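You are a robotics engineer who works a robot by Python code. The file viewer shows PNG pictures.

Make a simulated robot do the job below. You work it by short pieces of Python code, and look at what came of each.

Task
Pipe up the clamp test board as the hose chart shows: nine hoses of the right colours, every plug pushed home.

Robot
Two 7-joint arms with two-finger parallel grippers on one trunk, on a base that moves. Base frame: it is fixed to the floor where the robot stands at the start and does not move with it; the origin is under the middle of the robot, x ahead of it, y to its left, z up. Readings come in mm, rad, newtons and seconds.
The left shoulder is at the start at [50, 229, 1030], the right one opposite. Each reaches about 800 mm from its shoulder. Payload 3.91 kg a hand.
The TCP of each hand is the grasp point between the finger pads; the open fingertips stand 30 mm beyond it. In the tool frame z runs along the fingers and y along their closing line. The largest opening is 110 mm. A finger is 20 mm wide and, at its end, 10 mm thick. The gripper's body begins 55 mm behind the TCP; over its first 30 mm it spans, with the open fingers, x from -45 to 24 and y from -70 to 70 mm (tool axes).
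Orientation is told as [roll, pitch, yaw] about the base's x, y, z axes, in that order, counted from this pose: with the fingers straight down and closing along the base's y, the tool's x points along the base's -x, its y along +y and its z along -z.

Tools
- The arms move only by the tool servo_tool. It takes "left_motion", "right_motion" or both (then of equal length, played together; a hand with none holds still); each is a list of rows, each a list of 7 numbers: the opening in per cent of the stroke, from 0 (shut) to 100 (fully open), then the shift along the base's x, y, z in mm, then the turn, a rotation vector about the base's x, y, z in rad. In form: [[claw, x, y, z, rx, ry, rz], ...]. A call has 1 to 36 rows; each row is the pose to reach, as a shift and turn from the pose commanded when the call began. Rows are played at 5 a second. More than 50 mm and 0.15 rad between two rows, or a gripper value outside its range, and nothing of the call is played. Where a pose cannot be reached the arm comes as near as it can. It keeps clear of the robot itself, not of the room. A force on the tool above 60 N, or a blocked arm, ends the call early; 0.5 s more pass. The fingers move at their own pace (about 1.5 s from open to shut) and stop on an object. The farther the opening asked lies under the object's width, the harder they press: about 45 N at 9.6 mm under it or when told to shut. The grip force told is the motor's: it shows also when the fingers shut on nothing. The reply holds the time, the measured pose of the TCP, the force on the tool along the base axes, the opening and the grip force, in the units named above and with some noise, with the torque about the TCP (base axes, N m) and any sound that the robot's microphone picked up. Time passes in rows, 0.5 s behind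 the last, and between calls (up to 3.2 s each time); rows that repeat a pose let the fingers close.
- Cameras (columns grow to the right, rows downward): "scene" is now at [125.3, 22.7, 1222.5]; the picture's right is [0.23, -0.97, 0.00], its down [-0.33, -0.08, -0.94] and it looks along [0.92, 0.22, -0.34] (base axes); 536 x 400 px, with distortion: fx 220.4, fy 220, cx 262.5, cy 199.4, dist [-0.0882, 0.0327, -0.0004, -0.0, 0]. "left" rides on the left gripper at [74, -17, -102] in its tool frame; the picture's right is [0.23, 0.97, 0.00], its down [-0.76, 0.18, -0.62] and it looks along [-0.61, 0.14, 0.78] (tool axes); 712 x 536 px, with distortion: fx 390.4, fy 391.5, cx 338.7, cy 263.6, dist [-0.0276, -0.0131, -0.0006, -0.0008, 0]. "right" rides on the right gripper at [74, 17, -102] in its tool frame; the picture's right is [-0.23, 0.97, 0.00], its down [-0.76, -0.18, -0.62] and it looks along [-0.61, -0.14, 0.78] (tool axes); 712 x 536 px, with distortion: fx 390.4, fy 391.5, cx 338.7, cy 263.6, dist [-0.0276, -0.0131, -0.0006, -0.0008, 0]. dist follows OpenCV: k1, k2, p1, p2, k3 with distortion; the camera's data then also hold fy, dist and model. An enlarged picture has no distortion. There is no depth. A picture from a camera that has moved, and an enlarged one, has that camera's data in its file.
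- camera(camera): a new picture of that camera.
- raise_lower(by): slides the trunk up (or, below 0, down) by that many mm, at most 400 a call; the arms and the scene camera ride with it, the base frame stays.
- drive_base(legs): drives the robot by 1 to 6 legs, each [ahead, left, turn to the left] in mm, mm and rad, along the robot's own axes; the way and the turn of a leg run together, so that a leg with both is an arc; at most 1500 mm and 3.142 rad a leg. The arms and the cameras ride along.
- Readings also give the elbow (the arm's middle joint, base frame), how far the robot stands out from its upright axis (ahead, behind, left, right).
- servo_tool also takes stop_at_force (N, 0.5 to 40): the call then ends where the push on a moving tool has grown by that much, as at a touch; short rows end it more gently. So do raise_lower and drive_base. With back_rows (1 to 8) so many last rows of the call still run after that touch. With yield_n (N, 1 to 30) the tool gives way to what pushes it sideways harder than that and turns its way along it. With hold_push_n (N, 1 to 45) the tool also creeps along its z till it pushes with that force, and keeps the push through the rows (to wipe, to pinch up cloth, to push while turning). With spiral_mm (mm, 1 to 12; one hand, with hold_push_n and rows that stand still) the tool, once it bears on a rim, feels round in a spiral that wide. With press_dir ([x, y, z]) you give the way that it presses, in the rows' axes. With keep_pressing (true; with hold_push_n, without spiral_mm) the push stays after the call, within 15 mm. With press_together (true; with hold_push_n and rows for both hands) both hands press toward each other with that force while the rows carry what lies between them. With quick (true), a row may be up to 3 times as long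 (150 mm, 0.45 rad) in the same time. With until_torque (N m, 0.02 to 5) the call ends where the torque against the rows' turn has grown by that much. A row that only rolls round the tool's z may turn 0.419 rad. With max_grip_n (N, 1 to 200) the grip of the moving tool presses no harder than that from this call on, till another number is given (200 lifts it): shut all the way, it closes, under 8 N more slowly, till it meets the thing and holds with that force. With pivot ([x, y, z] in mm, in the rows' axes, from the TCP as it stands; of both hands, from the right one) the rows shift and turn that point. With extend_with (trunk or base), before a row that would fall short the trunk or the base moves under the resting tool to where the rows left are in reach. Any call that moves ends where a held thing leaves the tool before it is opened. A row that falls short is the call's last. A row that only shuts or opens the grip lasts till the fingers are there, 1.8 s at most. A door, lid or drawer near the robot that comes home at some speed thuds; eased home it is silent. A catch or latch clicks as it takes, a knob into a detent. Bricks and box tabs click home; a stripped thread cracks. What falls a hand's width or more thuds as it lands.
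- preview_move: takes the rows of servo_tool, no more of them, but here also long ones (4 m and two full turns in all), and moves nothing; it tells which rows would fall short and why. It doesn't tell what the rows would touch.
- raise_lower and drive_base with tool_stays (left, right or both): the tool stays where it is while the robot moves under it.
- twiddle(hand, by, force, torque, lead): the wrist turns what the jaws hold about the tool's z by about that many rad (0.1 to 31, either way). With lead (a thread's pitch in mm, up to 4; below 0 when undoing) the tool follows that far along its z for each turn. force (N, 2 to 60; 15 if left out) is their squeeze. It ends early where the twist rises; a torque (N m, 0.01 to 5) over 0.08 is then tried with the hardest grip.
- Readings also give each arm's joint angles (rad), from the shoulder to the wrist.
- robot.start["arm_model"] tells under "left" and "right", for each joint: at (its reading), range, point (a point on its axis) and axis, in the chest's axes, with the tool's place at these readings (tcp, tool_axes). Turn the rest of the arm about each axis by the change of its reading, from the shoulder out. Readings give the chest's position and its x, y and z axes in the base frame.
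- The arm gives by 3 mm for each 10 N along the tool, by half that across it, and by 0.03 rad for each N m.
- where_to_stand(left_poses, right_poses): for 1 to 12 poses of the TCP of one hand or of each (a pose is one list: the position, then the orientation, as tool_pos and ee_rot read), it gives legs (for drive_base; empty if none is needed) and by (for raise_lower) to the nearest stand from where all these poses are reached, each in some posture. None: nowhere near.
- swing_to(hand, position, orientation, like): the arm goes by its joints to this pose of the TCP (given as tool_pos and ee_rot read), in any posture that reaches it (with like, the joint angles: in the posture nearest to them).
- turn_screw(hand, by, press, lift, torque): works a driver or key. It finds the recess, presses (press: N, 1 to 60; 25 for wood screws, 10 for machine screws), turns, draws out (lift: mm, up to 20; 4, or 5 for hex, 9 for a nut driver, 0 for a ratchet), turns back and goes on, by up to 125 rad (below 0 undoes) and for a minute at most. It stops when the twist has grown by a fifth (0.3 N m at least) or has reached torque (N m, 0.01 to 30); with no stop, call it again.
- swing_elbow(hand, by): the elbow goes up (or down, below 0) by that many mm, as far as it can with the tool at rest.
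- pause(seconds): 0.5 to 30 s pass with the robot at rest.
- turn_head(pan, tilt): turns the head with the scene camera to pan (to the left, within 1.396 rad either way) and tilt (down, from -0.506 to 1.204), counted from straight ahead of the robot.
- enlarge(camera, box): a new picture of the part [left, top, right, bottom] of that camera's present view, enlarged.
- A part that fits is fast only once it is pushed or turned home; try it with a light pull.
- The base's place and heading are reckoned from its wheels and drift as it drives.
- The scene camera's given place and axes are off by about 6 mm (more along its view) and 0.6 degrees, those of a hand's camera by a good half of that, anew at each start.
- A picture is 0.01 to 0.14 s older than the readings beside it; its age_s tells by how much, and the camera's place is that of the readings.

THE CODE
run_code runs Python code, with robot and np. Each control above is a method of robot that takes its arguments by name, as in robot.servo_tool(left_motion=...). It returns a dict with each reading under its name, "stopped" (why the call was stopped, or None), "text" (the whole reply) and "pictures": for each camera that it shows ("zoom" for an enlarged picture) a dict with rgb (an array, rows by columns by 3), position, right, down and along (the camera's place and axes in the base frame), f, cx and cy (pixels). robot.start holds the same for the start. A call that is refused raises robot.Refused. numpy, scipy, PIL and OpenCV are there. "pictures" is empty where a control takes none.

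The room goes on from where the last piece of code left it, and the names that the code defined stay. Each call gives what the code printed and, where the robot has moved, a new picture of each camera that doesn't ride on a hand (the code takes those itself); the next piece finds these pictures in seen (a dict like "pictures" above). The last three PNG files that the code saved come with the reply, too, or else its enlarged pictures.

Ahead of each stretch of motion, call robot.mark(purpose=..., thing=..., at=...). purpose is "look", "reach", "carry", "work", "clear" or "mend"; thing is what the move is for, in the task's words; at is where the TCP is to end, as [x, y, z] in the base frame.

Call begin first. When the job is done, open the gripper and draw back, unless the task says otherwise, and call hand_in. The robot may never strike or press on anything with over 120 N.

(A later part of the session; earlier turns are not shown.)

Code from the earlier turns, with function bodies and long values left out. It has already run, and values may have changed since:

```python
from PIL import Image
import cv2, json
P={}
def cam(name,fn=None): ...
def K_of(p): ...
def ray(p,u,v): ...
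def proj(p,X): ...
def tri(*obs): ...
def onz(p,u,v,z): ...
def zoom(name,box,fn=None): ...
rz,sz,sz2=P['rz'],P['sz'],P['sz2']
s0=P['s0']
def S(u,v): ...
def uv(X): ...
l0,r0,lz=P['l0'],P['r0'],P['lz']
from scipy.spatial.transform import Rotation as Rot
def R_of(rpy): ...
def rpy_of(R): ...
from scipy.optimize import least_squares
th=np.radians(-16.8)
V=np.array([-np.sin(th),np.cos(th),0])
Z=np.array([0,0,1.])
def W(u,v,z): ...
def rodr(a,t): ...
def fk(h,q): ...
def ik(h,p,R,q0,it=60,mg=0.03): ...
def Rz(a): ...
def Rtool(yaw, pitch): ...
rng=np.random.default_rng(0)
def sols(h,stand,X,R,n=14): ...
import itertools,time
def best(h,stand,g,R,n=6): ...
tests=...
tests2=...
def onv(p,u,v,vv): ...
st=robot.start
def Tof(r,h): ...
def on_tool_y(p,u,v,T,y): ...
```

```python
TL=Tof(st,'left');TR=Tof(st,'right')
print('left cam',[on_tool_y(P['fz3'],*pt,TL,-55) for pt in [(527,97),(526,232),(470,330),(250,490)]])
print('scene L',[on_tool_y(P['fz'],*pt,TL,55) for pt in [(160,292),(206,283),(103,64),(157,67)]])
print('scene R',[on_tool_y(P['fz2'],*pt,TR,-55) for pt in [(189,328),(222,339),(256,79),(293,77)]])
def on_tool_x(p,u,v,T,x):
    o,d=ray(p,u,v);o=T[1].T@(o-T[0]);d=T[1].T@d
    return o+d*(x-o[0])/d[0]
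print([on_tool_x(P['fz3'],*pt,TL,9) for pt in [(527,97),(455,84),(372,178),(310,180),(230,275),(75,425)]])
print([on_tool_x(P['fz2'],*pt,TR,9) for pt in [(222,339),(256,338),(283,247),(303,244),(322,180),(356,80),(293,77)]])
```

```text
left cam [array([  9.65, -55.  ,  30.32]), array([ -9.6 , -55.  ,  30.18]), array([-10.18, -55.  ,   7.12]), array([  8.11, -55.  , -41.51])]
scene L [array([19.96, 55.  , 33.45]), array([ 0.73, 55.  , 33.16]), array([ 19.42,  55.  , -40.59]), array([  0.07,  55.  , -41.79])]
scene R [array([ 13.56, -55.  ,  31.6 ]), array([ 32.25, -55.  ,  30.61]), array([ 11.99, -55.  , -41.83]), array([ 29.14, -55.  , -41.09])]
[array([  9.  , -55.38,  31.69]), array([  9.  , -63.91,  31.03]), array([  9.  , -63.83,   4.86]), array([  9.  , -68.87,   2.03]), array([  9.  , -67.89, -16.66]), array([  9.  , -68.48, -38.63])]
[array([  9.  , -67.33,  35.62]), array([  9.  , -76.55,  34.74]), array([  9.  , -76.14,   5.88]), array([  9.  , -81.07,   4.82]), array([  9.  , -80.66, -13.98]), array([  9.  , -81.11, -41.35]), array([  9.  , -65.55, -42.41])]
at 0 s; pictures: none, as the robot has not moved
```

```python
tgt=W(265,272,0)[:2]-np.array([-0.1,1.9]); tt=th-0.2
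Vm=np.array([[np.sin(tt)/tt,-(1-np.cos(tt))/tt],[(1-np.cos(tt))/tt,np.sin(tt)/tt]])
al=np.linalg.solve(Vm,tgt); print(al,tt)
robot.mark(purpose='reach',thing='hoses and clamp test board',at=[750,215,1380])
r=robot.raise_lower(by=170); print(r['stopped'])
r=robot.drive_base(legs=[[float(al[0]),float(al[1]),float(tt)]]); print(r['stopped'])
r=robot.turn_head(pan=0.45,tilt=0.78); print(r['text'])
last=r
```

```text
[280.78 260.17] -0.4932153143350474
None
None
clock: 7.1
left_tool_pos: [748.1, 202.4, 1384.2]
left_ee_rot: [-0.004, 0.0, -0.502]
left_ft_force: [-0.7, 0.2, -0.2]
left_ft_torque: [-0.02, -0.01, 0.01]
left_gripper_width: 110.1
left_grip_force: 0.1
left_joint angles: [2.723, 0.654, -1.979, 1.459, 2.426, -2.012, 0.813]
left_elbow: [670.5, 455.3, 1430.8]
right_tool_pos: [666.4, -71.2, 1367.6]
right_ee_rot: [0.0, 0.0, -0.505]
right_ft_force: [0.5, 0.4, -0.5]
right_ft_torque: [0.04, 0.0, -0.01]
right_gripper_width: 109.9
right_grip_force: 0.1
right_joint angles: [2.367, 0.229, -1.599, 1.126, -0.894, 2.012, -2.098]
right_elbow: [427.4, -192.4, 1420.2]
trunk travel left (down, up): [-420.0, 83.0]
robot x, y, heading: [331.2, 176.9, -0.51]
stands out: [459.0, 295.0, 476.0, 343.0]
chest position: [332.8, 179.4, 1199.0]
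chest axes: [[0.8754, -0.4833, 0.0], [0.4833, 0.8754, 0.0], [0.0, 0.0, 1.0]]
head pan, tilt: [0.449, 0.78]
at 7 s; pictures: scene
```

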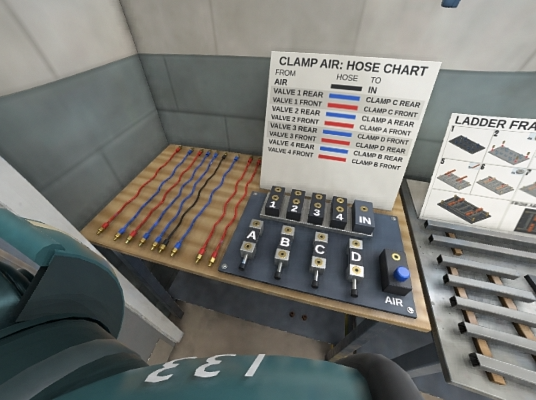

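```python
P['s1']=cam('scene')
P['ch']=zoom('scene',[260,45,445,180],'a.png')
P['l1']=cam('left','b.png'); P['r1']=cam('right','c.png')
```

```text
at 7 s; pictures: a.png, b.png, c.png
```

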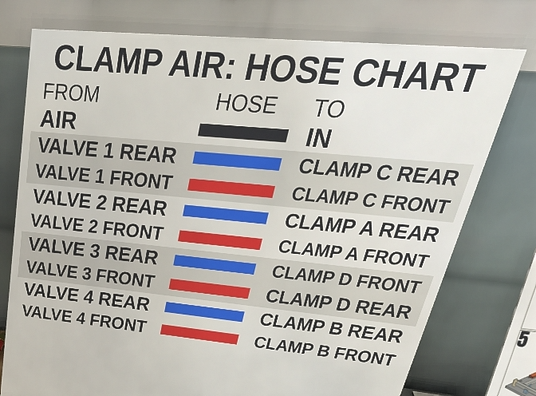

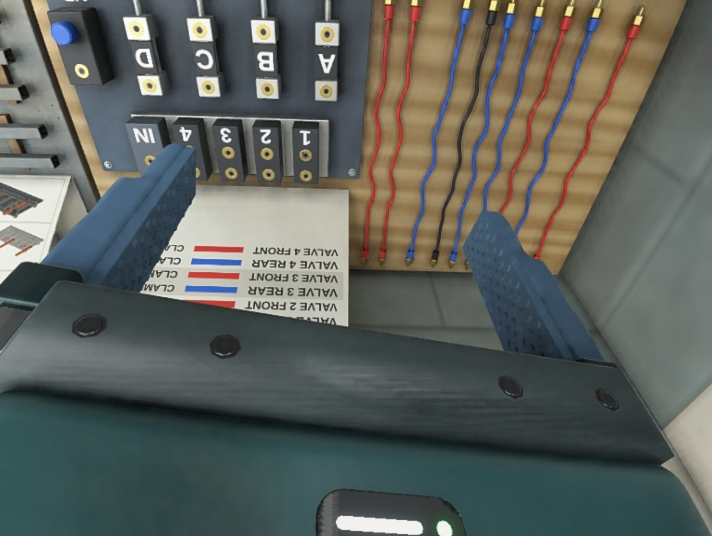

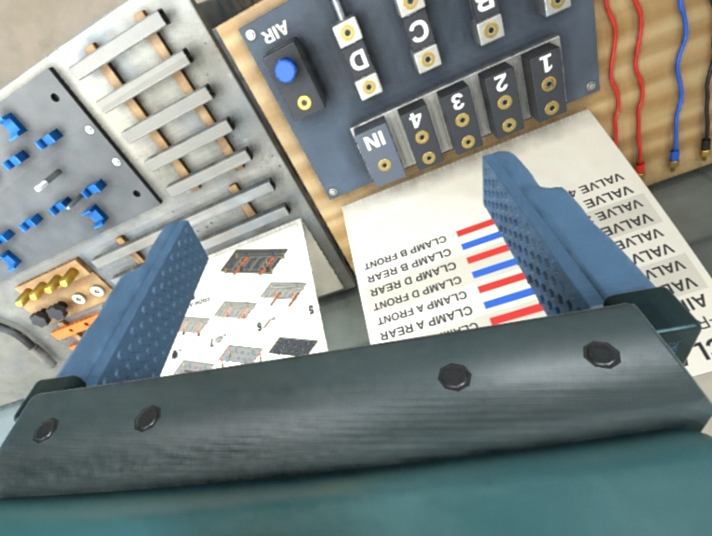

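```python
s1,l1,r1=P['s1'],P['l1'],P['r1']
pxL={'AF':(326,34),'AR':(326,90),'BF':(264,31),'BR':(267,88),'CF':(200,29),'CR':(209,87),'DF':(139,28),'DR':(149,86),'AIR':(82,71),'1F':(306,155),'1R':(306,176),'2F':(268,154),'2R':(269,175),'3F':(229,153),'3R':(232,174)}
pxS={'AF':(247,247),'AR':(256,224),'BF':(282,254),'BR':(288,230),'CF':(318,262),'CR':(321,237),'DF':(356,270),'DR':(356,244),'AIR':(396,257),'1F':(275,198),'1R':(279,189),'2F':(297,202),'2R':(299,193),'3F':(318,205),'3R':(319,196),'4F':(340,209),'4R':(341,199),'IN':(364,208)}
pxR={'AR':(557,1),'BR':(490,30),'CF':(411,1),'CR':(428,59),'DF':(347,33),'DR':(369,87),'AIR':(305,102),'1F':(548,85),'1R':(552,107),'2F':(505,102),'2R':(508,124),'3F':(463,119),'3R':(468,141),'4F':(422,137),'4R':(428,157),'IN':(385,165)}
del pxR['AR'],pxR['CF']
def zbox(name,c,w=None):
    Wd,Hd=(536,400) if name=='scene' else (712,536)
    w=w or Wd/6; h=w*Hd/Wd
    x0=min(max(c[0]-w/2,0),Wd-w); y0=min(max(c[1]-h/2,0),Hd-h)
    return [x0,y0,x0+w,y0+h]
def brass(rgb):
    f=cv2.GaussianBlur(rgb,(0,0),1.0).astype(float)
    return (f[...,0]-f[...,2])/(f.sum(2)/3+20)
def ring(z,c,rad):
    m=(brass(z['rgb'])>0.22).astype(np.uint8)
    cs,_=cv2.findContours(m,cv2.RETR_EXTERNAL,cv2.CHAIN_APPROX_NONE)
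    b=None
    for k in cs:
        if len(k)<20: continue
        hull=cv2.convexHull(k)
        if len(hull)<6: continue
        e=cv2.fitEllipse(k); d=np.hypot(*(np.array(e[0])-c))
        if d<rad and (b is None or d<b[0]): b=(d,e)
    return None if b is None else b[1]
OBS=[];tiles=[]
for name,base,px in [('left',l1,pxL),('right',r1,pxR),('scene',s1,pxS)]:
    for k,c in px.items():
        z=zoom(name,zbox(name,c)); o,d=ray(base,*c); cz=proj(z,o+500*d)
        e=ring(z,cz,25)
        if e is None: print('miss',name,k); continue
        OBS.append(dict(cam=name,key=k,p={a:b for a,b in z.items() if a!='rgb'},uv=np.array(e[0]),ax=e[1],set=1))
        im=z['rgb'].copy(); cv2.ellipse(im,e,(255,0,0),1); cv2.putText(im,k,(int(e[0][0])-48,int(e[0][1])-36),0,.45,(0,255,0))
        tiles.append(cv2.getRectSubPix(im,(100,100),e[0]))
while len(tiles)%10: tiles.append(tiles[0]*0)
Image.fromarray(np.vstack([np.hstack(tiles[i:i+10]) for i in range(0,len(tiles),10)])).save('a.png')
for k in pxS:
    ob=[(o['p'],*o['uv']) for o in OBS if o['key']==k]
    if len(ob)>1:
        X,res=tri(*ob); print(k,uv(X),res)
```

```text
AF [666.81 391.05 882.44] [1.0, 1.0]
AR [740.51 389.16 884.39] [1.7, 1.7]
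BF [665.71 303.97 881.  ] [1.6, 1.6]
BR [738.91 304.27 887.57] [1.8, 3.8, 4.0]
CF [664.57 216.18 879.36] [2.2, 2.2]
CR [737.93 217.67 886.52] [2.3, 4.3, 5.0]
DF [662.96 131.63 883.58] [2.0, 4.6, 5.2]
DR [736.87 130.88 885.74] [2.8, 4.9, 5.9]
AIR [715.49  38.7  890.67] [3.1, 5.3, 6.7]
1F [831.21 357.98 907.16] [2.3, 3.8, 4.2]
1R [865.71 357.11 908.46] [2.8, 4.0, 4.5]
2F [830.77 297.46 906.37] [2.7, 4.1, 4.7]
2R [865.34 296.81 907.71] [3.1, 4.2, 5.0]
3F [830.18 236.77 905.91] [3.1, 4.4, 5.4]
3R [864.77 236.21 907.26] [3.6, 4.4, 5.6]
4F [829.12 174.8  908.49] [5.1, 5.1]
4R [863.63 174.24 909.83] [5.2, 5.2]
IN [845.87 108.53 909.23] [5.8, 5.8]
at 7 s; pictures: a.png
```

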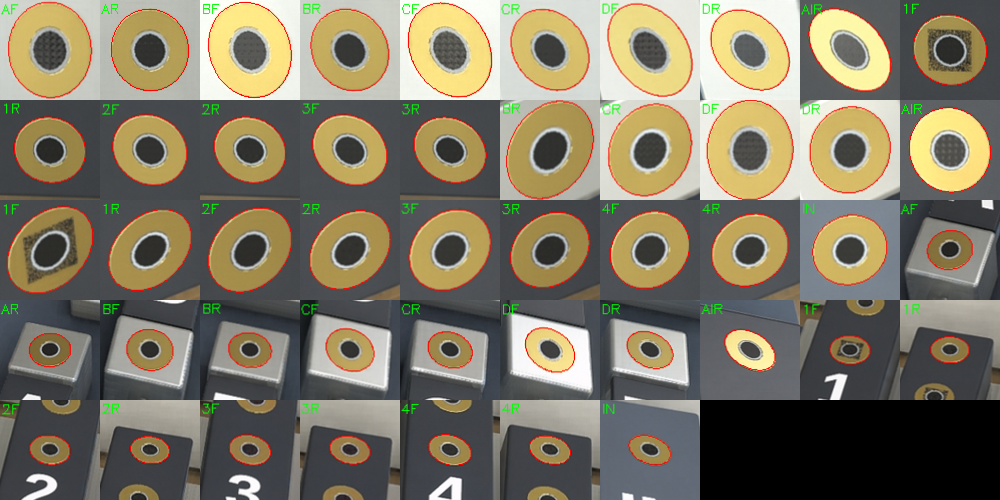

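```python
TL1=Tof(last,'left');TR1=Tof(last,'right')
ims=[]
FZ={}
for h,T,pb in (('left',TL1,l1),('right',TR1,r1)):
    for s in (-1,1):
        c=proj(pb,T[0]+T[1]@np.array([0,55*s,30.]))
        z=zoom(h,zbox(h,c)); FZ[h,s]=z
        im=z['rgb'].copy()
        for x in (-10,10):
            q=proj(z,T[0]+T[1]@np.array([x,55*s,30.])); cv2.circle(im,tuple(int(round(a)) for a in q),3,(255,0,0),1); print(h,s,x,q)
        ims.append(im[:536])
Image.fromarray(np.hstack(ims[:2])).save('a.png');Image.fromarray(np.hstack(ims[2:])).save('b.png')
```

```text
left -1 -10 [358.98 412.45]
left -1 10 [359.5 118.4]
left 1 -10 [291.65 385.53]
left 1 10 [419.95 146.07]
right -1 -10 [418.47 381.84]
right -1 10 [292.88 149.44]
right 1 -10 [353.28 406.8 ]
right 1 10 [351.69 124.49]
at 7 s; pictures: a.png, b.png
```

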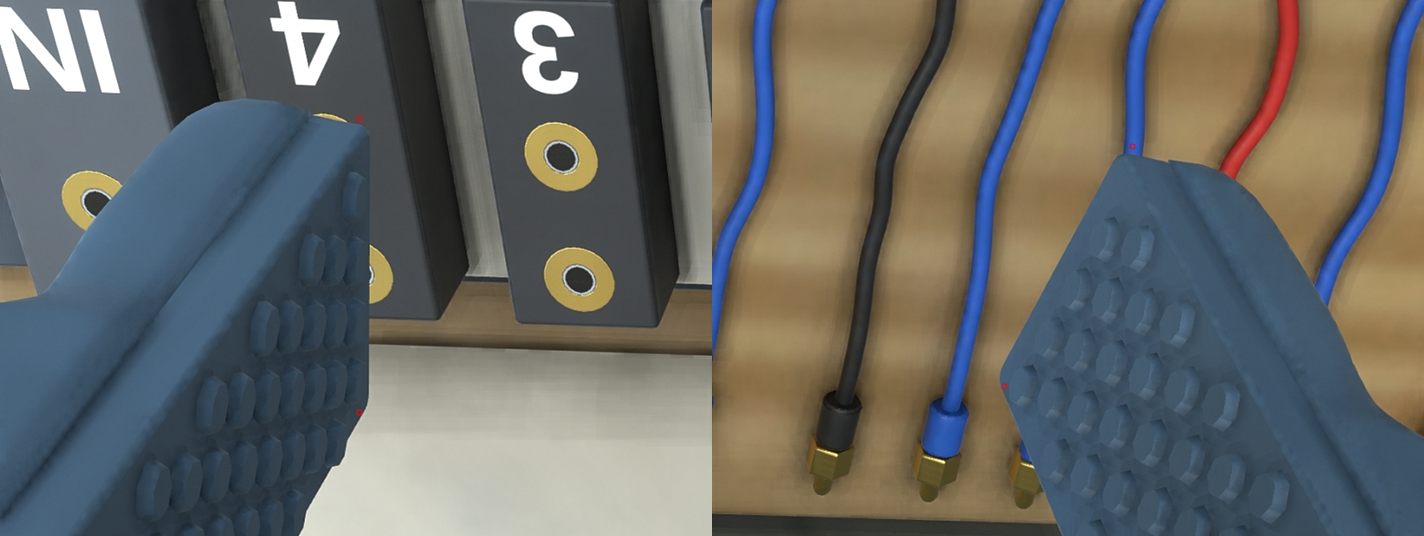

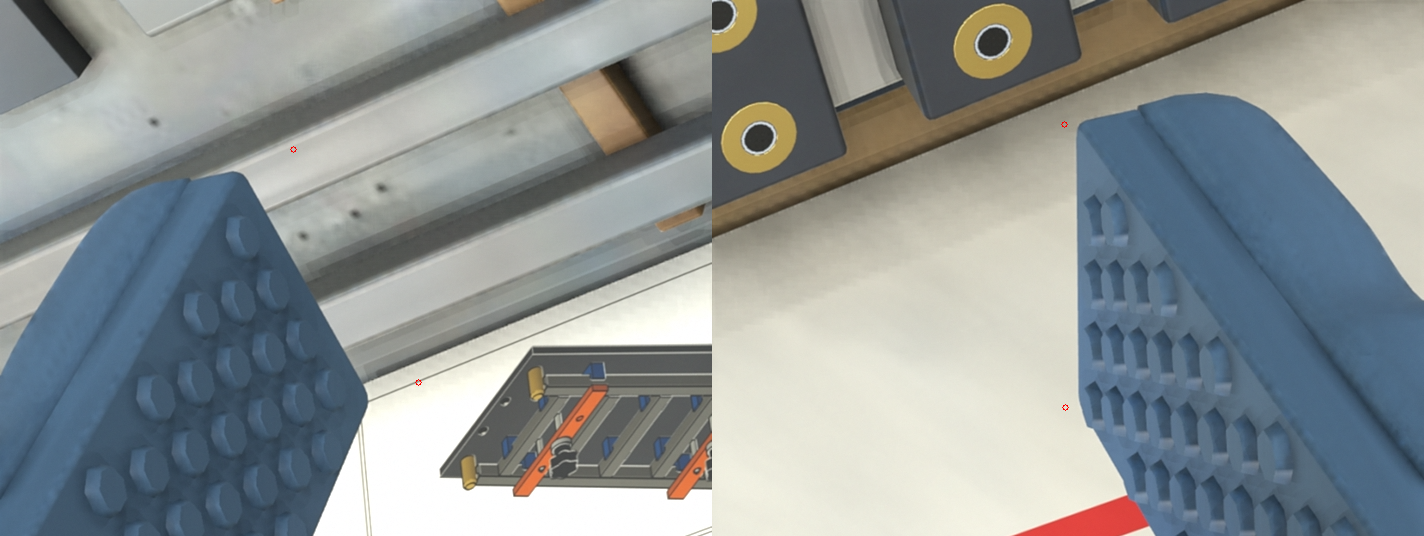

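```python
for c in ('left','right','scene'):
    a=np.array([o['p']['position'] for o in OBS if o['cam']==c]); b=np.array([o['p']['along'] for o in OBS if o['cam']==c]); print(c,a.std(0),b.std(0)*1000)
def strip(z): return {a:b for a,b in z.items() if a!='rgb'}
for name,z,px in [('right',rz,{'DF':(339,250),'DR':(321,350),'CF':(502,259),'CR':(471,358),'BF':(663,266),'BR':(619,364),'AIR':(160,325)}),
   ('scene',sz,{'DF':(216,157),'DR':(235,117),'CF':(112,128),'CR':(140,93),'BF':(19,103),'BR':(54,71),'IN':(284,57),'4F':(209,49),'4R':(218,37)}),
   ('scene',sz2,{'AF':(198,153),'AR':(248,115),'BF':(306,183),'BR':(351,141),'CF':(428,218),'CR':(465,170),'1R':(352,50),'2F':(405,79),'2R':(420,64),'3F':(479,95),'3R':(492,79)})]:
    for k,c in px.items():
        e=ring(z,np.array(c),3)
        OBS.append(dict(cam=name,key=k,p=strip(z),uv=np.array(e[0] if e else c,float),set=0))
FOBS=[('left',-1,10,(369,125)),('left',-1,-10,(369,402)),('left',1,10,(408,154)),('left',1,-10,(286,378)),('right',-1,10,(240,171)),('right',-1,-10,(370,402)),('right',1,10,(365,122)),('right',1,-10,(367,404))]
def Rc(p): return np.array([p['right'],p['down'],p['along']],float).T
def orth(R):
    a,_,b=np.linalg.svd(R);return a@b
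NOM={'left':(np.array([74,-17,-102.]),None),'right':(np.array([74,17,-102.]),None)}
for h,T,pb in (('left',TL1,l1),('right',TR1,r1)):
    print(h,T[1].T@(pb['position']-T[0]),T[1].T@Rc(pb))
def lookat(pos,tgt):
    a=tgt-pos;a/=np.linalg.norm(a);r=np.cross(np.array([0,0,-1.]),a);r/=np.linalg.norm(r);return np.array([r,np.cross(a,r),a]).T
np.set_printoptions(precision=4);print(lookat(NOM['left'][0],np.array([0,0,-4.5])));np.set_printoptions(precision=2)
```

```text
left [0. 0. 0.] [0. 0. 0.]
right [0. 0. 0.] [0. 0. 0.]
scene [0. 0. 0.] [0. 0. 0.]
left [  72.5   -17.96 -101.53] [[ 0.23 -0.76 -0.61]
 [ 0.97  0.18  0.14]
 [-0.   -0.62  0.78]]
right [  76.81   18.44 -102.1 ] [[-0.23 -0.76 -0.61]
 [ 0.97 -0.18 -0.14]
 [-0.   -0.62  0.78]]
[[ 0.2239 -0.769  -0.5988]
 [ 0.9746  0.1767  0.1376]
 [ 0.     -0.6144  0.789 ]]
at 7 s; pictures: none, as the robot has not moved
```

```python
def mk(s):
    a=np.array([-0.606,0.141*s,0.783]);a/=np.linalg.norm(a);r=np.cross(np.array([0,0,-1.]),a);r/=np.linalg.norm(r);return np.array([r,np.cross(a,r),a]).T
MNT={'left':(np.array([74,-17.1,-102.]),mk(1)),'right':(np.array([74,17.1,-102.]),mk(-1))}
def tool_from_cam(h,p):
    R=orth(Rc(p))@MNT[h][1].T; return np.array(p['position'])-R@MNT[h][0],R
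for h,a,b in (('left',l0,l1),('right',r0,r1)):
    for p in (a,b):
        T=tool_from_cam(h,p); print(h,T[0],rpy_of(T[1])*1000)
KEYS=list(pxS); CAMS=['left','right','scene']
SIG={'left':(2.0,0.0035),'right':(2.0,0.0035),'scene':(3.5,0.006)}
def pinproj(p,pos,R,X):
    c=R.T@(X-pos); return np.array([p['f']*c[0]/c[2]+p['cx'],p['f']*c[1]/c[2]+p['cy']])
PORT={k:tri(*[(o['p'],*o['uv']) for o in OBS if o['key']==k and o['set']==1])[0] for k in KEYS}
def run_ba(verbose=True):
    global CAL,PORT
    views=sorted({(o['cam'],o['set']) for o in OBS},key=str); vi={v:i for i,v in enumerate(views)}
    n0=18;n1=n0+3;n2=n1+6*len(views)
    def res(x):
        cal={c:(x[6*i:6*i+3],Rot.from_rotvec(x[6*i+3:6*i+6]/1000).as_matrix()) for i,c in enumerate(CAMS)}
        b=x[n0:n1]; Rb=Rz(b[2]/1000); vs=x[n1:n2].reshape(-1,6); Xs=x[n2:].reshape(-1,3); Rv=Rot.from_rotvec(vs[:,3:]/1000).as_matrix()
        r=[]
        for o in OBS:
            p=o['p'];R=o.setdefault('R',None)
            if R is None: R=o['R']=orth(Rc(p))
            j=vi[o['cam'],o['set']]
            pos=p['position']+R@cal[o['cam']][0]+vs[j,:3];R=Rv[j]@R@cal[o['cam']][1]
            if o['set']==0: pos=Rb@pos+np.array([b[0],b[1],0]);R=Rb@R
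            r+=list((pinproj(p,pos,R,Xs[KEYS.index(o['key'])])-o['uv'])/(1.0 if o['set']!=0 else 1.0))
        for h,s,xx,px in FOBS:
            pos=MNT[h][0]+MNT[h][1]@cal[h][0];R=MNT[h][1]@cal[h][1]
            r+=list((pinproj(FZ[h,s],pos,R,np.array([xx*.97,55.5*s,30]))-px)/7)
        for i,c in enumerate(CAMS):
            r+=list(x[6*i:6*i+3]/(SIG[c][0]*np.array([1,1,1.6])))+list(x[6*i+3:6*i+6]/1000/SIG[c][1])
        r+=list(b/np.array([15,15,15]))+list((vs/np.array([.4,.4,.4,1.2,1.2,1.2])).ravel())
        for grp in ([k for k in KEYS if k[0] in 'ABCD' and k!='AIR'],[k for k in KEYS if k[0] in '1234']):
            zz=np.array([Xs[KEYS.index(k),2] for k in grp]); r+=list((zz-zz.mean())/0.1)
        return np.array(r)
    x0=np.r_[np.zeros(n2),np.concatenate([PORT[k] for k in KEYS])]
    s=least_squares(res,x0,loss='soft_l1',f_scale=2.0);x=s.x
    CAL={c:(x[6*i:6*i+3],Rot.from_rotvec(x[6*i+3:6*i+6]/1000).as_matrix()) for i,c in enumerate(CAMS)}
    PORT={k:x[n2+3*i:n2+3*i+3] for i,k in enumerate(KEYS)}
    sd=np.sqrt(np.diag(np.linalg.inv(s.jac.T@s.jac)))
    if verbose:
        print('cost',s.cost,'rms',np.sqrt(np.mean(res(x)[:2*len(OBS)]**2)));print(x[:18].reshape(3,6),sd[:18].reshape(3,6),x[n0:n1]);print(views,x[n1:n2].reshape(-1,6))
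        for i,k in enumerate(KEYS): print(k,uv(PORT[k]),sd[n2+3*i:n2+3*i+3])
run_ba()
```

```text
left [ 354.87  220.   1213.8 ] [-1.92  0.89  2.58]
left [ 749.05  201.   1383.75] [  -3.15   -0.1  -501.91]
right [ 412.78  -57.   1198.13] [ 0.68 -1.87 -0.89]
right [ 664.9   -68.88 1367.98] [   0.38   -3.8  -505.97]
cost 14.583305327535328 rms 0.17636246449287796
[[ -1.56   0.56  -1.83  -4.8    3.22   0.24]
 [  2.4   -2.74   2.85   1.91  -2.52   4.18]
 [  4.08  -5.98  11.24  -2.35 -15.44  -0.04]] [[0.45 0.48 0.56 2.61 2.29 1.85]
 [0.47 0.42 0.54 2.28 2.44 1.97]
 [1.72 2.03 1.03 2.64 3.05 1.95]] [-3.91  1.32 -7.75]
[('left', 1), ('right', 0), ('right', 1), ('scene', 0), ('scene', 1)] [[ 0.04  0.12  0.01  0.52 -0.67  0.1 ]
 [-0.03 -0.05  0.02 -0.01 -0.05 -0.35]
 [-0.06 -0.03 -0.07 -0.1   0.39 -0.14]
 [ 0.03  0.05  0.02  0.26  0.08  0.41]
 [ 0.02 -0.09  0.01 -0.15  0.08  0.02]]
AF [667.51 392.96 893.81] [1.07 0.96 3.06]
AR [740.38 391.79 893.81] [1.24 0.97 3.07]
BF [666.2  308.04 893.81] [1.02 0.88 3.06]
BR [739.04 307.02 893.81] [1.16 0.95 3.07]
CF [664.88 223.14 893.81] [1.   0.99 3.06]
CR [737.73 222.06 893.82] [1.1  1.07 3.07]
DF [663.55 138.28 893.82] [1.02 1.22 3.06]
DR [736.47 137.23 893.82] [1.08 1.34 3.07]
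AIR [715.15  47.7  900.08] [1.08 1.71 3.25]
1F [831.59 360.46 910.14] [1.53 1.02 3.15]
1R [866.51 359.91 910.15] [1.68 1.06 3.15]
2F [830.69 300.55 910.14] [1.46 1.05 3.15]
2R [865.63 300.06 910.15] [1.6  1.11 3.15]
3F [829.81 240.72 910.14] [1.39 1.17 3.15]
3R [864.72 240.15 910.14] [1.53 1.24 3.15]
4F [828.97 180.79 910.15] [1.36 1.34 3.15]
4R [863.86 180.24 910.15] [1.5  1.41 3.15]
IN [845.91 115.55 910.21] [1.47 1.65 3.31]
at 7 s; pictures: none, as the robot has not moved
```

```python
th=np.radians(-17.7); U=np.array([np.cos(th),np.sin(th),0]); V=np.array([-np.sin(th),np.cos(th),0])
def fix(p,name):
    q=dict(p);R=orth(Rc(p));q['position']=p['position']+R@CAL[name][0];R=R@CAL[name][1]
    q['right'],q['down'],q['along']=R.T;q['raw']=strip(p);q['cam']=name;return q
def zm(name,box,fn=None): return fix(zoom(name,box,fn),name)
def cm(name,fn=None): return fix(cam(name,fn),name)
for k in KEYS: print(k,uv(PORT[k]))
A1=zm('left',[365,0,484,89],'a.png');A2=zm('scene',[160,220,249,287],'b.png');A3=zm('left',[345,205,464,294],'c.png')
```

```text
AF [661.26 403.4  893.81]
AR [734.14 403.37 893.81]
BF [661.28 318.47 893.81]
BR [734.12 318.59 893.81]
CF [661.29 233.56 893.81]
CR [734.15 233.62 893.82]
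DF [661.29 148.68 893.82]
DR [734.23 148.78 893.82]
AIR [714.31  58.93 900.08]
1F [825.82 373.48 910.14]
1R [860.75 373.48 910.15]
2F [825.86 313.56 910.14]
2R [860.81 313.62 910.15]
3F [825.92 253.73 910.14]
3R [860.84 253.71 910.14]
4F [826.03 193.79 910.15]
4R [860.92 193.78 910.15]
IN [843.99 128.82 910.21]
at 7 s; pictures: a.png, b.png, c.png
```

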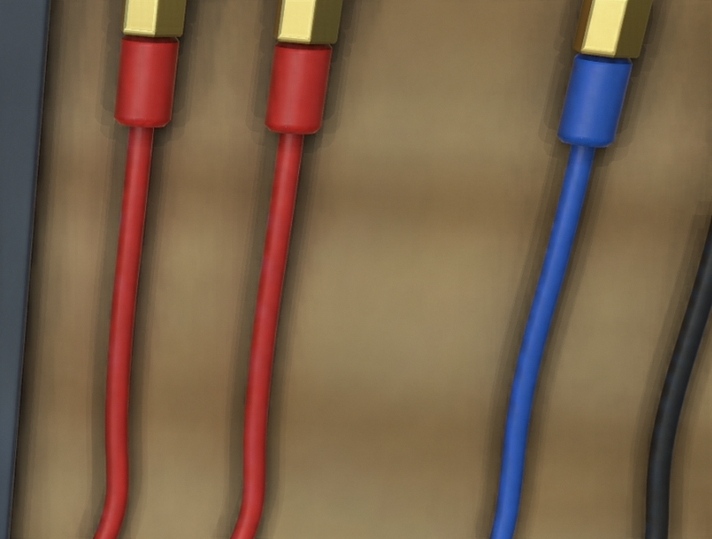

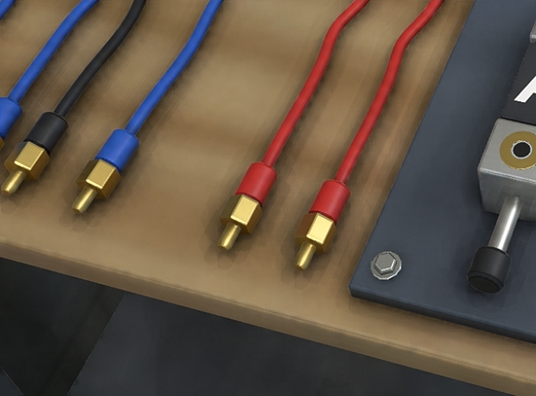

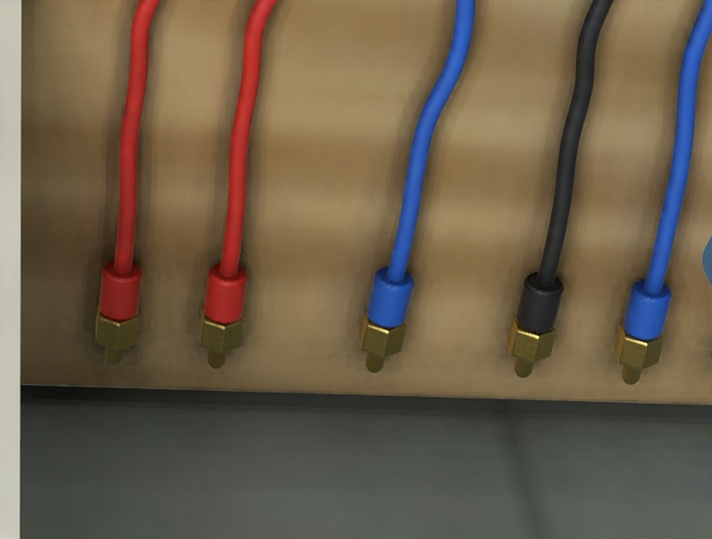

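```python
for n,a,b in [('r1 rear',(142,124),(337,188)),('r2 rear',(292,131),(264,171)),('b rear',(585,143),(125,137)),('r1 front',(150,38),(324,216)),('r2 front',(304,45),(250,199))]:
    X,e=tri((A1,*a),(A2,*b));print(n,uv(X),e)
for pt in [(301,267),(226,245),(78,210),(312,244),(235,224)]: print(uv(onz(A2,*pt,852)))
for pt in [(113,364),(216,366),(374,370),(123,272),(229,276),(397,277)]: print(uv(onz(A3,*pt,852)))
print('sleeve dia',np.linalg.norm(onz(A1,118,82,852)-onz(A1,175,84,852)),'hex',np.linalg.norm(onz(A1,124,18,852)-onz(A1,184,20,852)),'hose',np.linalg.norm(onz(A1,115,300,848)-onz(A1,139,302,848)))
def crop(z,box,s=3):
    return cv2.resize(z['rgb'][box[1]:box[3],box[0]:box[2]],None,fx=s,fy=s,interpolation=cv2.INTER_CUBIC)
A4=zm('scene',[190,245,225,271],'a.png');A5=zm('left',[375,0,425,37],'b.png')
Image.fromarray(crop(lz,(130,180,370,330),4)).save('c.png')
```

```text
r1 rear [643.93 487.24 855.97] [0.1, 0.1]
r2 rear [644.07 523.43 855.11] [0.2, 0.2]
b rear [643.71 593.89 856.16] [0.3, 0.3]
r1 front [626.92 485.98 860.18] [0.6, 0.6]
r2 front [627.13 522.2  858.42] [0.7, 0.7]
[606.04 488.18 852.  ]
[607.23 524.47 852.  ]
[605.9  596.91 852.  ]
[617.31 488.18 852.  ]
[617.55 525.4  852.  ]
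[1087.9   487.36  852.  ]
[1087.43  523.64  852.  ]
[1087.14  579.45  852.  ]
[1047.54  487.62  852.  ]
[1047.87  523.9   852.  ]
[1046.13  581.23  852.  ]
sleeve dia 13.6005798581586 hex 14.102903380353462 hose 6.105983673141166
at 7 s; pictures: a.png, b.png, c.png
```

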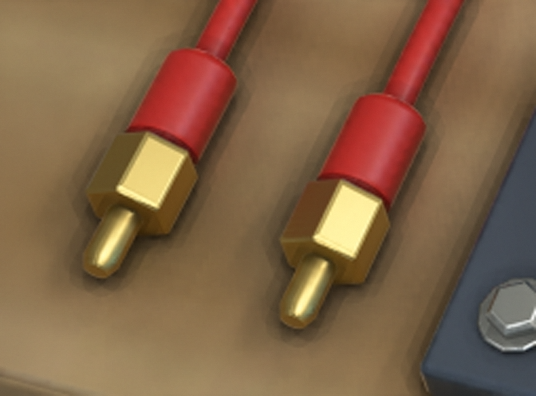

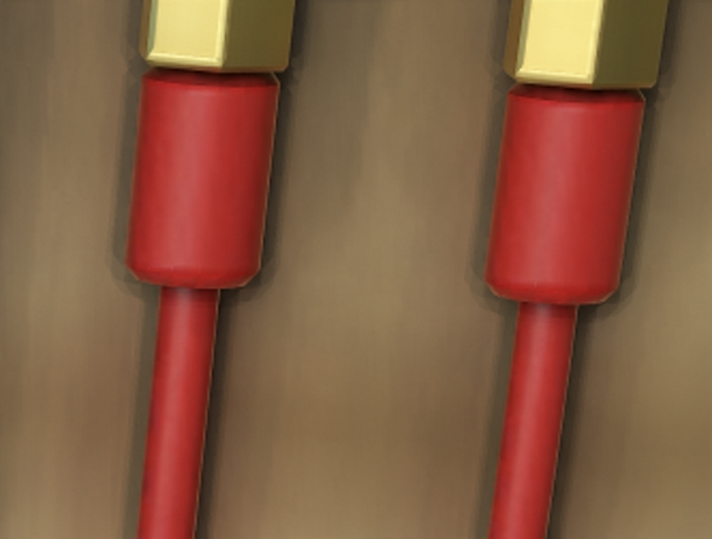

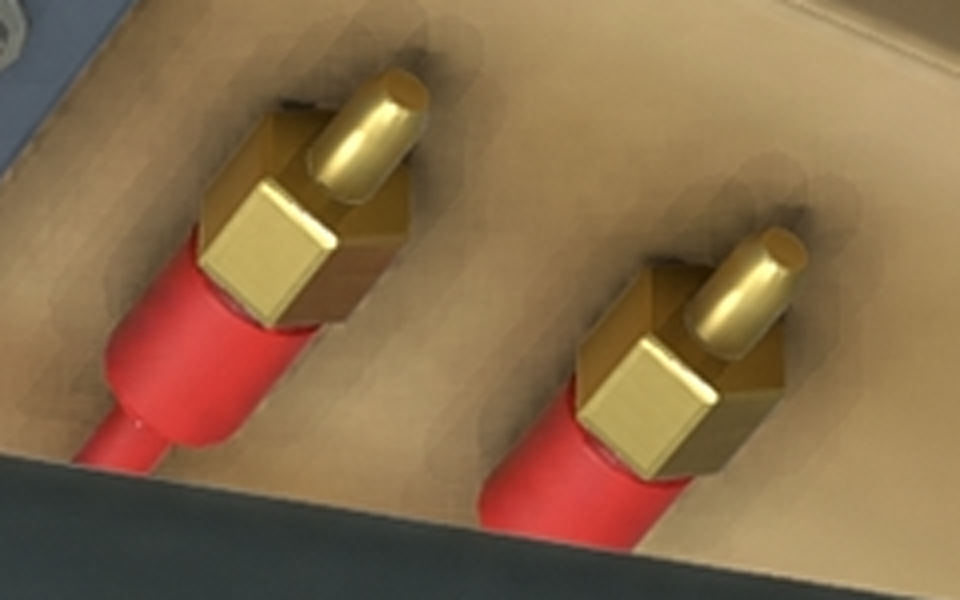

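```python
DIM=dict(ls=13.,rs=3.,lh=12.5,af=14.,lv=18.5,rv=6.8)
def frame(d,roll_ref=Z):
    d=d/np.linalg.norm(d); a=roll_ref-d*(roll_ref@d)
    if np.linalg.norm(a)<1e-3: a=U-d*(U@d)
    a/=np.linalg.norm(a); return a,np.cross(d,a),d
def plug_parts(B,d,ref=Z,D=None):
    # B: centre of hexagon's face at the stem, d: direction stem -> hose ; ref: where a hexagon corner points
    D=D or DIM; a,b,d=frame(d,ref)
    def circ(s,r,n=24): t=np.arange(n)*2*np.pi/n; return B+s*d+r*(np.outer(np.cos(t),a)+np.outer(np.sin(t),b))
    rc=D['af']/np.sqrt(3)
    return [np.vstack([circ(0,D['rs']),circ(-D['ls']+2.5,D['rs']),circ(-D['ls'],D['rs']-1)]),np.vstack([circ(0,rc,6),circ(D['lh'],rc,6)]),np.vstack([circ(D['lh'],D['rv']),circ(D['lh']+D['lv']-.7,D['rv']),circ(D['lh']+D['lv'],D['rv']-.7)])]
def draw_plug(im,p,B,d,ref=Z,col=(0,255,0),s=1):
    for part in plug_parts(B,d,ref):
        h=cv2.convexHull((((proj(p,part)+.5)*s-.5)*16).astype(np.int32)); cv2.polylines(im,[h],True,col,1,cv2.LINE_AA,4)
    return im
ims=[]
for z in (A4,A5):
    im=z['rgb'].copy()
    for v in (487.0,523.2): draw_plug(im,z,W(613.5,v,856),U)
    Image.fromarray(im).save('a.png' if z is A4 else 'b.png')
B1=zm('scene',[92,212,181,279]);B2=zm('left',[450,0,569,89])
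Image.fromarray(np.hstack([cv2.resize(B1['rgb'],None,fx=2,fy=2,interpolation=cv2.INTER_CUBIC)[:539],B2['rgb'][:539]])).save('c.png')
print('chart',uv(tri((fix(l1,'left'),349,191),(fix(s1,'scene'),260,186))[0]), uv(tri((fix(r1,'right'),342,208),(fix(s1,'scene'),392,211))[0]))
print('knob',uv(tri((fix(r1,'right'),285,69),(fix(s1,'scene'),402,273),(fix(l1,'left'),61,32))[0]))
print('board corner',uv(tri((fix(l1,'left'),360,178),(fix(r1,'right'),599,91))[0]),uv(onz(A2,351,287,859)))
print('bench edges',[uv(onz(fix(s1,'scene'),*pt,849)) for pt in [(82,233),(431,327),(170,145),(200,275)]])
```

```text
chart [909.05 444.31 866.47] [914.52  25.24 854.66]
knob [661.8   60.23 919.65]
board corner [890.64 464.71 852.89] [599.94 461.08 859.  ]
bench edges [array([600.33, 899.53, 849.  ]), array([591.62, -15.61, 849.  ]), array([1095.66,  908.25,  849.  ]), array([579.52, 501.89, 849.  ])]
at 7 s; pictures: a.png, b.png, c.png
```

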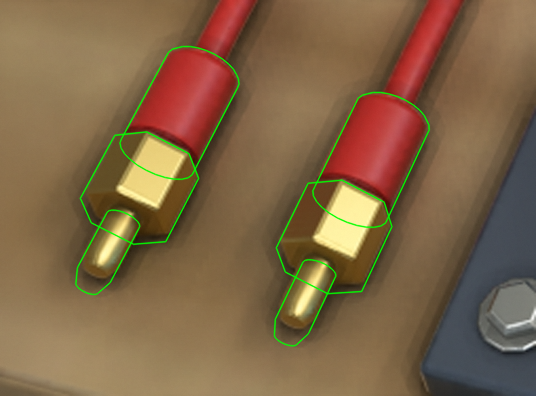

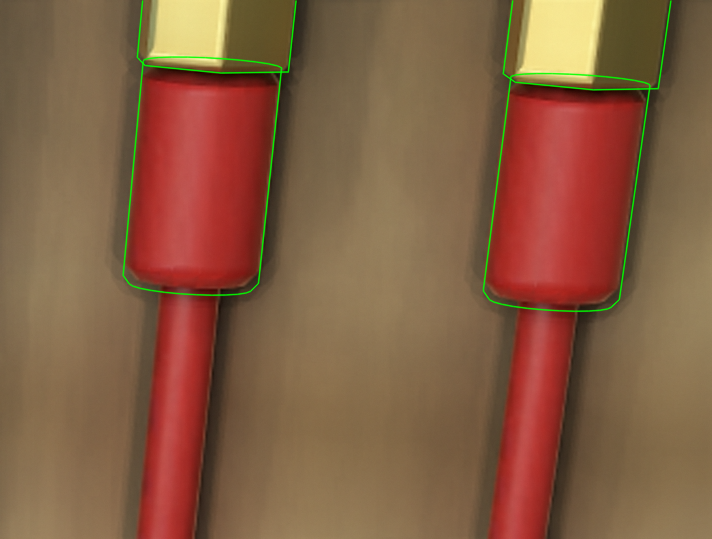

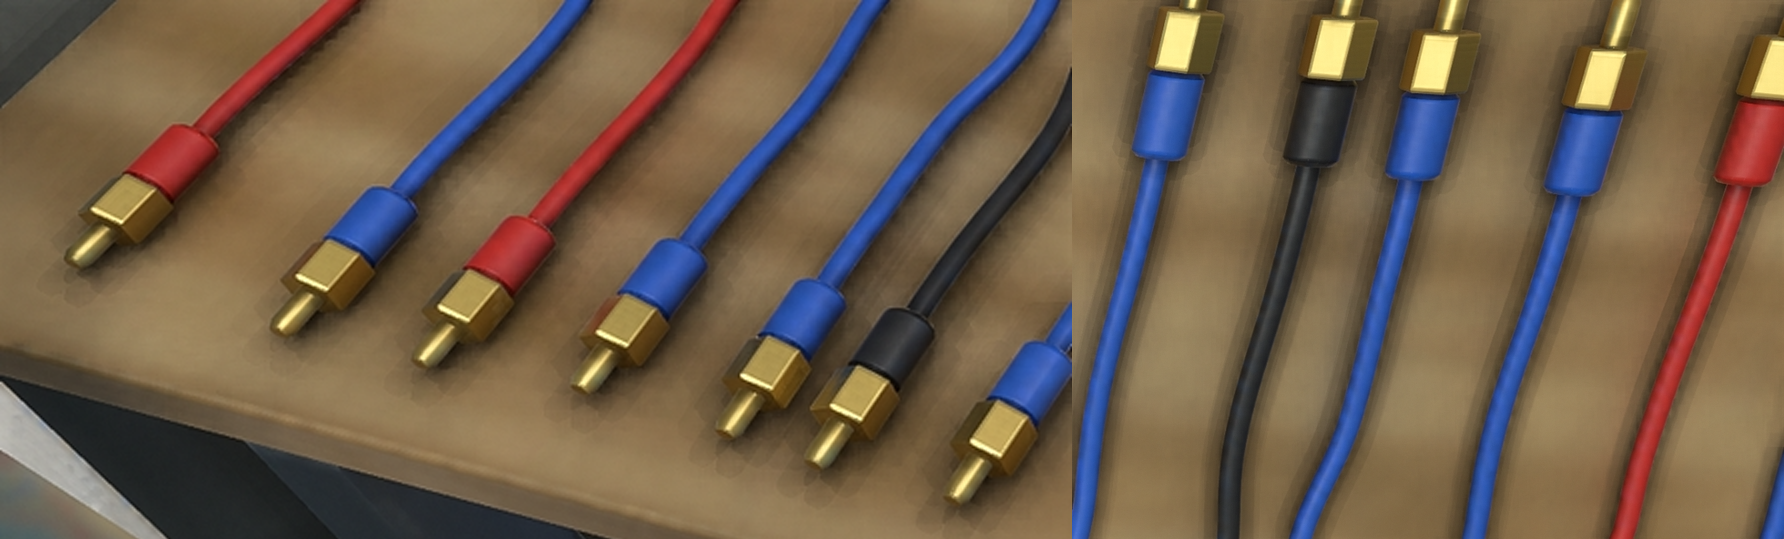

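```python
DIM=dict(ls=11.5,rs=2.8,lh=12.,af=13.5,lv=18.,rv=6.5)
from scipy.ndimage import map_coordinates
def pp(p,X):
    X=np.atleast_2d(X)-p['position'];c=np.stack([X@p['right'],X@p['down'],X@p['along']],1)
    return np.stack([p['f']*c[:,0]/c[:,2]+p['cx'],p['f']*c[:,1]/c[:,2]+p['cy']],1)
def lab(p):
    if 'lab' not in p: p['lab']=cv2.GaussianBlur(cv2.cvtColor(p['rgb'],cv2.COLOR_RGB2LAB).astype(np.float32),(0,0),1.0)*np.array([.6,1.5,1.5],np.float32)
    return p['lab']
def sil(p,parts,occ=(),step=3.):
    Q=[pp(p,a).astype(np.float32) for a in parts];H=[cv2.convexHull(q,returnPoints=False)[:,0] for q in Q];out=[]
    for i,(q,h) in enumerate(zip(Q,H)):
        cen=q.mean(0)
        for a,b in zip(h,np.roll(h,-1)):
            e=q[b]-q[a];L=np.linalg.norm(e)
            if L<.3: continue
            n=np.array([e[1],-e[0]])/L
            if n@(q[a]-cen)<0:n=-n
            m=int(L/step+rng.random())
            for t in (np.arange(m)+.5)/max(m,1):
                x=q[a]+t*e;xt=(float(x[0]),float(x[1]))
                if not(6<x[0]<p['rgb'].shape[1]-6 and 6<x[1]<p['rgb'].shape[0]-6): continue
                if any(cv2.pointPolygonTest(Q[j][H[j]],xt,True)>-1 for j in range(len(Q)) if j!=i): continue
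                if any(cv2.pointPolygonTest(o,xt,True)>-3 for o in occ): continue
                out.append((i,a,b,t,x,n))
    return out
def fit_plug(views,B,d,ref=Z,rngs=(2.0,1.2,.7,.5,.4),prior=None,dims=False,occ=None,roll=False):
    global DIM
    B0=np.array(B,float);a0,b0,d0=frame(np.array(d,float),ref);keys=list(DIM);D0=dict(DIM)
    def unpack(x):
        R=Rot.from_rotvec(x[3]*a0+x[4]*b0+x[5]*d0).as_matrix();D=dict(zip(keys,np.array([D0[k] for k in keys])+x[6:])) if dims else D0
        return B0+x[:3],R@d0,R@a0,D
    x=np.zeros(12 if dims else 6)
    for rg in rngs:
        parts=plug_parts(*unpack(x));M=[]
        for vi_,p in enumerate(views):
            sc=p['f']/((B0-p['position'])@p['along']);N=max(3,int(rg*sc));ts=np.arange(-N,N+.01,.5)
            S_=sil(p,parts,occ[vi_] if occ else (),step=max(2,sc*.7))
            if not S_: continue
            X=np.array([s[4] for s in S_]);Nn=np.array([s[5] for s in S_]);G=X[:,None]+ts[None,:,None]*Nn[:,None]
            c=np.stack([map_coordinates(lab(p)[...,k],[G[...,1],G[...,0]],order=1,mode='nearest') for k in range(3)],-1)
            g=np.linalg.norm(np.gradient(c,axis=1),axis=2)*np.exp(-.5*(ts/N/1.0)**2);j=g.argmax(1)
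            w=np.clip(g.max(1)/np.median(g.max(1)),0.2,1.2)
            M.append((p,np.array([s[:3] for s in S_]),np.array([s[3] for s in S_]),X+ts[j,None]*Nn,Nn,w/sc))
        def res(x):
            parts=plug_parts(*unpack(x));off=np.cumsum([0]+[len(a) for a in parts]);al=np.vstack(parts);r=[]
            for p,I,t,Y,Nn,w in M:
                q=pp(p,al);xa=q[off[I[:,0]]+I[:,1]];xb=q[off[I[:,0]]+I[:,2]]
                r.append((((xa+t[:,None]*(xb-xa))-Y)*Nn).sum(1)*w/.25)
            r.append(x[:3]/5);r.append(x[3:5]/.3);r.append([x[5]/(.3 if roll else .005)]);r.append(x[6:]/1.0)
            if prior: r.append(prior(*unpack(x)[:2]))
            return np.concatenate(r)
        s=least_squares(res,x,loss='soft_l1',x_scale=np.r_[1,1,1,.05,.05,.05,np.ones(len(x)-6)]);x=s.x
    B,d,a,D=unpack(x)
    if dims: print(D)
    return B,d,a,float(np.median(np.abs(s.fun))*.25)
def show(views,plugs,fn='a.png',half=None):
    ims=[]
    for p in views:
        c=pp(p,plugs[0][0]+9*plugs[0][1])[0];sc=p['f']/((plugs[0][0]-p['position'])@p['along']);hw=(half or 35)*sc;s=260/hw
        im=cv2.warpAffine(p['rgb'],np.array([[s,0,260-s*c[0]],[0,s,260-s*c[1]]]),(520,520),flags=cv2.INTER_CUBIC)
        q=dict(p);q['f']=p['f']*s;q['cx']=(p['cx']-c[0])*s+260;q['cy']=(p['cy']-c[1])*s+260
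        for pl in plugs: draw_plug(im,q,*pl[:3])
        ims.append(im)
    Image.fromarray(np.hstack(ims)).save(fn)
for v in (487,523.2):
    f=fit_plug([A1,A2],W(614,v,856),U,dims=True);print(uv(f[0]),uv(f[1]),f[3])
NEAR={}
for n,pt,vs in [('blue3',(1162-1072,158),[A2,B2]),('black',(1310-1072,163),[A2,B1,B2]),('blue5',(1412-1072,178),[B1,B2]),('blue6',(1570-1072,193),[B1,B2])]:
    X=onz(B2,*pt,856)-30*U
    f=fit_plug(vs,X,U,dims=True);f=fit_plug(vs,X,U);NEAR[n]=f;print(n,uv(f[0]),uv(f[1]),f[3])
show([A2,B1,B2],[NEAR['black'],NEAR['blue5'],NEAR['blue3']],half=45)
```

```text
{'ls': np.float64(11.038379906245531), 'rs': np.float64(0.9215351514909513), 'lh': np.float64(11.452550702901593), 'af': np.float64(13.067700104218893), 'lv': np.float64(17.600278734773735), 'rv': np.float64(6.616460514505515)}
[614.62 487.18 856.49] [ 1.   -0.01  0.05] 0.10682246826154253
{'ls': np.float64(10.411057085747899), 'rs': np.float64(0.8869080142218966), 'lh': np.float64(11.56108770417074), 'af': np.float64(12.661625700286876), 'lv': np.float64(17.514030910137787), 'rv': np.float64(6.550372070231065)}
[614.82 524.13 854.35] [ 0.98 -0.07  0.17] 0.08712902951667428
{'ls': np.float64(9.168819159662496), 'rs': np.float64(1.0050498819870846), 'lh': np.float64(12.035228008663008), 'af': np.float64(10.974984555082639), 'lv': np.float64(17.93468481262988), 'rv': np.float64(6.567303662883078)}
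blue3 [613.93 594.84 855.24] [ 0.99 -0.07  0.09] 0.09104424533996527
{'ls': np.float64(11.37986360201935), 'rs': np.float64(0.8943887429568416), 'lh': np.float64(11.112542317941731), 'af': np.float64(13.728082992756857), 'lv': np.float64(17.663786740461457), 'rv': np.float64(6.510608246011279)}
black [614.91 634.24 851.48] [ 0.97 -0.14  0.22] 0.19052478723161512
{'ls': np.float64(11.543664716200368), 'rs': np.float64(0.895022345794821), 'lh': np.float64(11.773006492459663), 'af': np.float64(8.65954978640572), 'lv': np.float64(17.048679239591465), 'rv': np.float64(6.6395265158380035)}
blue5 [615.96 657.04 855.1 ] [ 1.   -0.01  0.06] 0.122409680024685
{'ls': np.float64(12.147826980016186), 'rs': np.float64(0.8156697359651763), 'lh': np.float64(10.785660190719424), 'af': np.float64(13.629542060105774), 'lv': np.float64(17.92728501036089), 'rv': np.float64(6.635692679318944)}
blue6 [617.7  697.72 854.92] [ 1.   -0.01  0.05] 0.127777070408645
at 7 s; pictures: a.png
```

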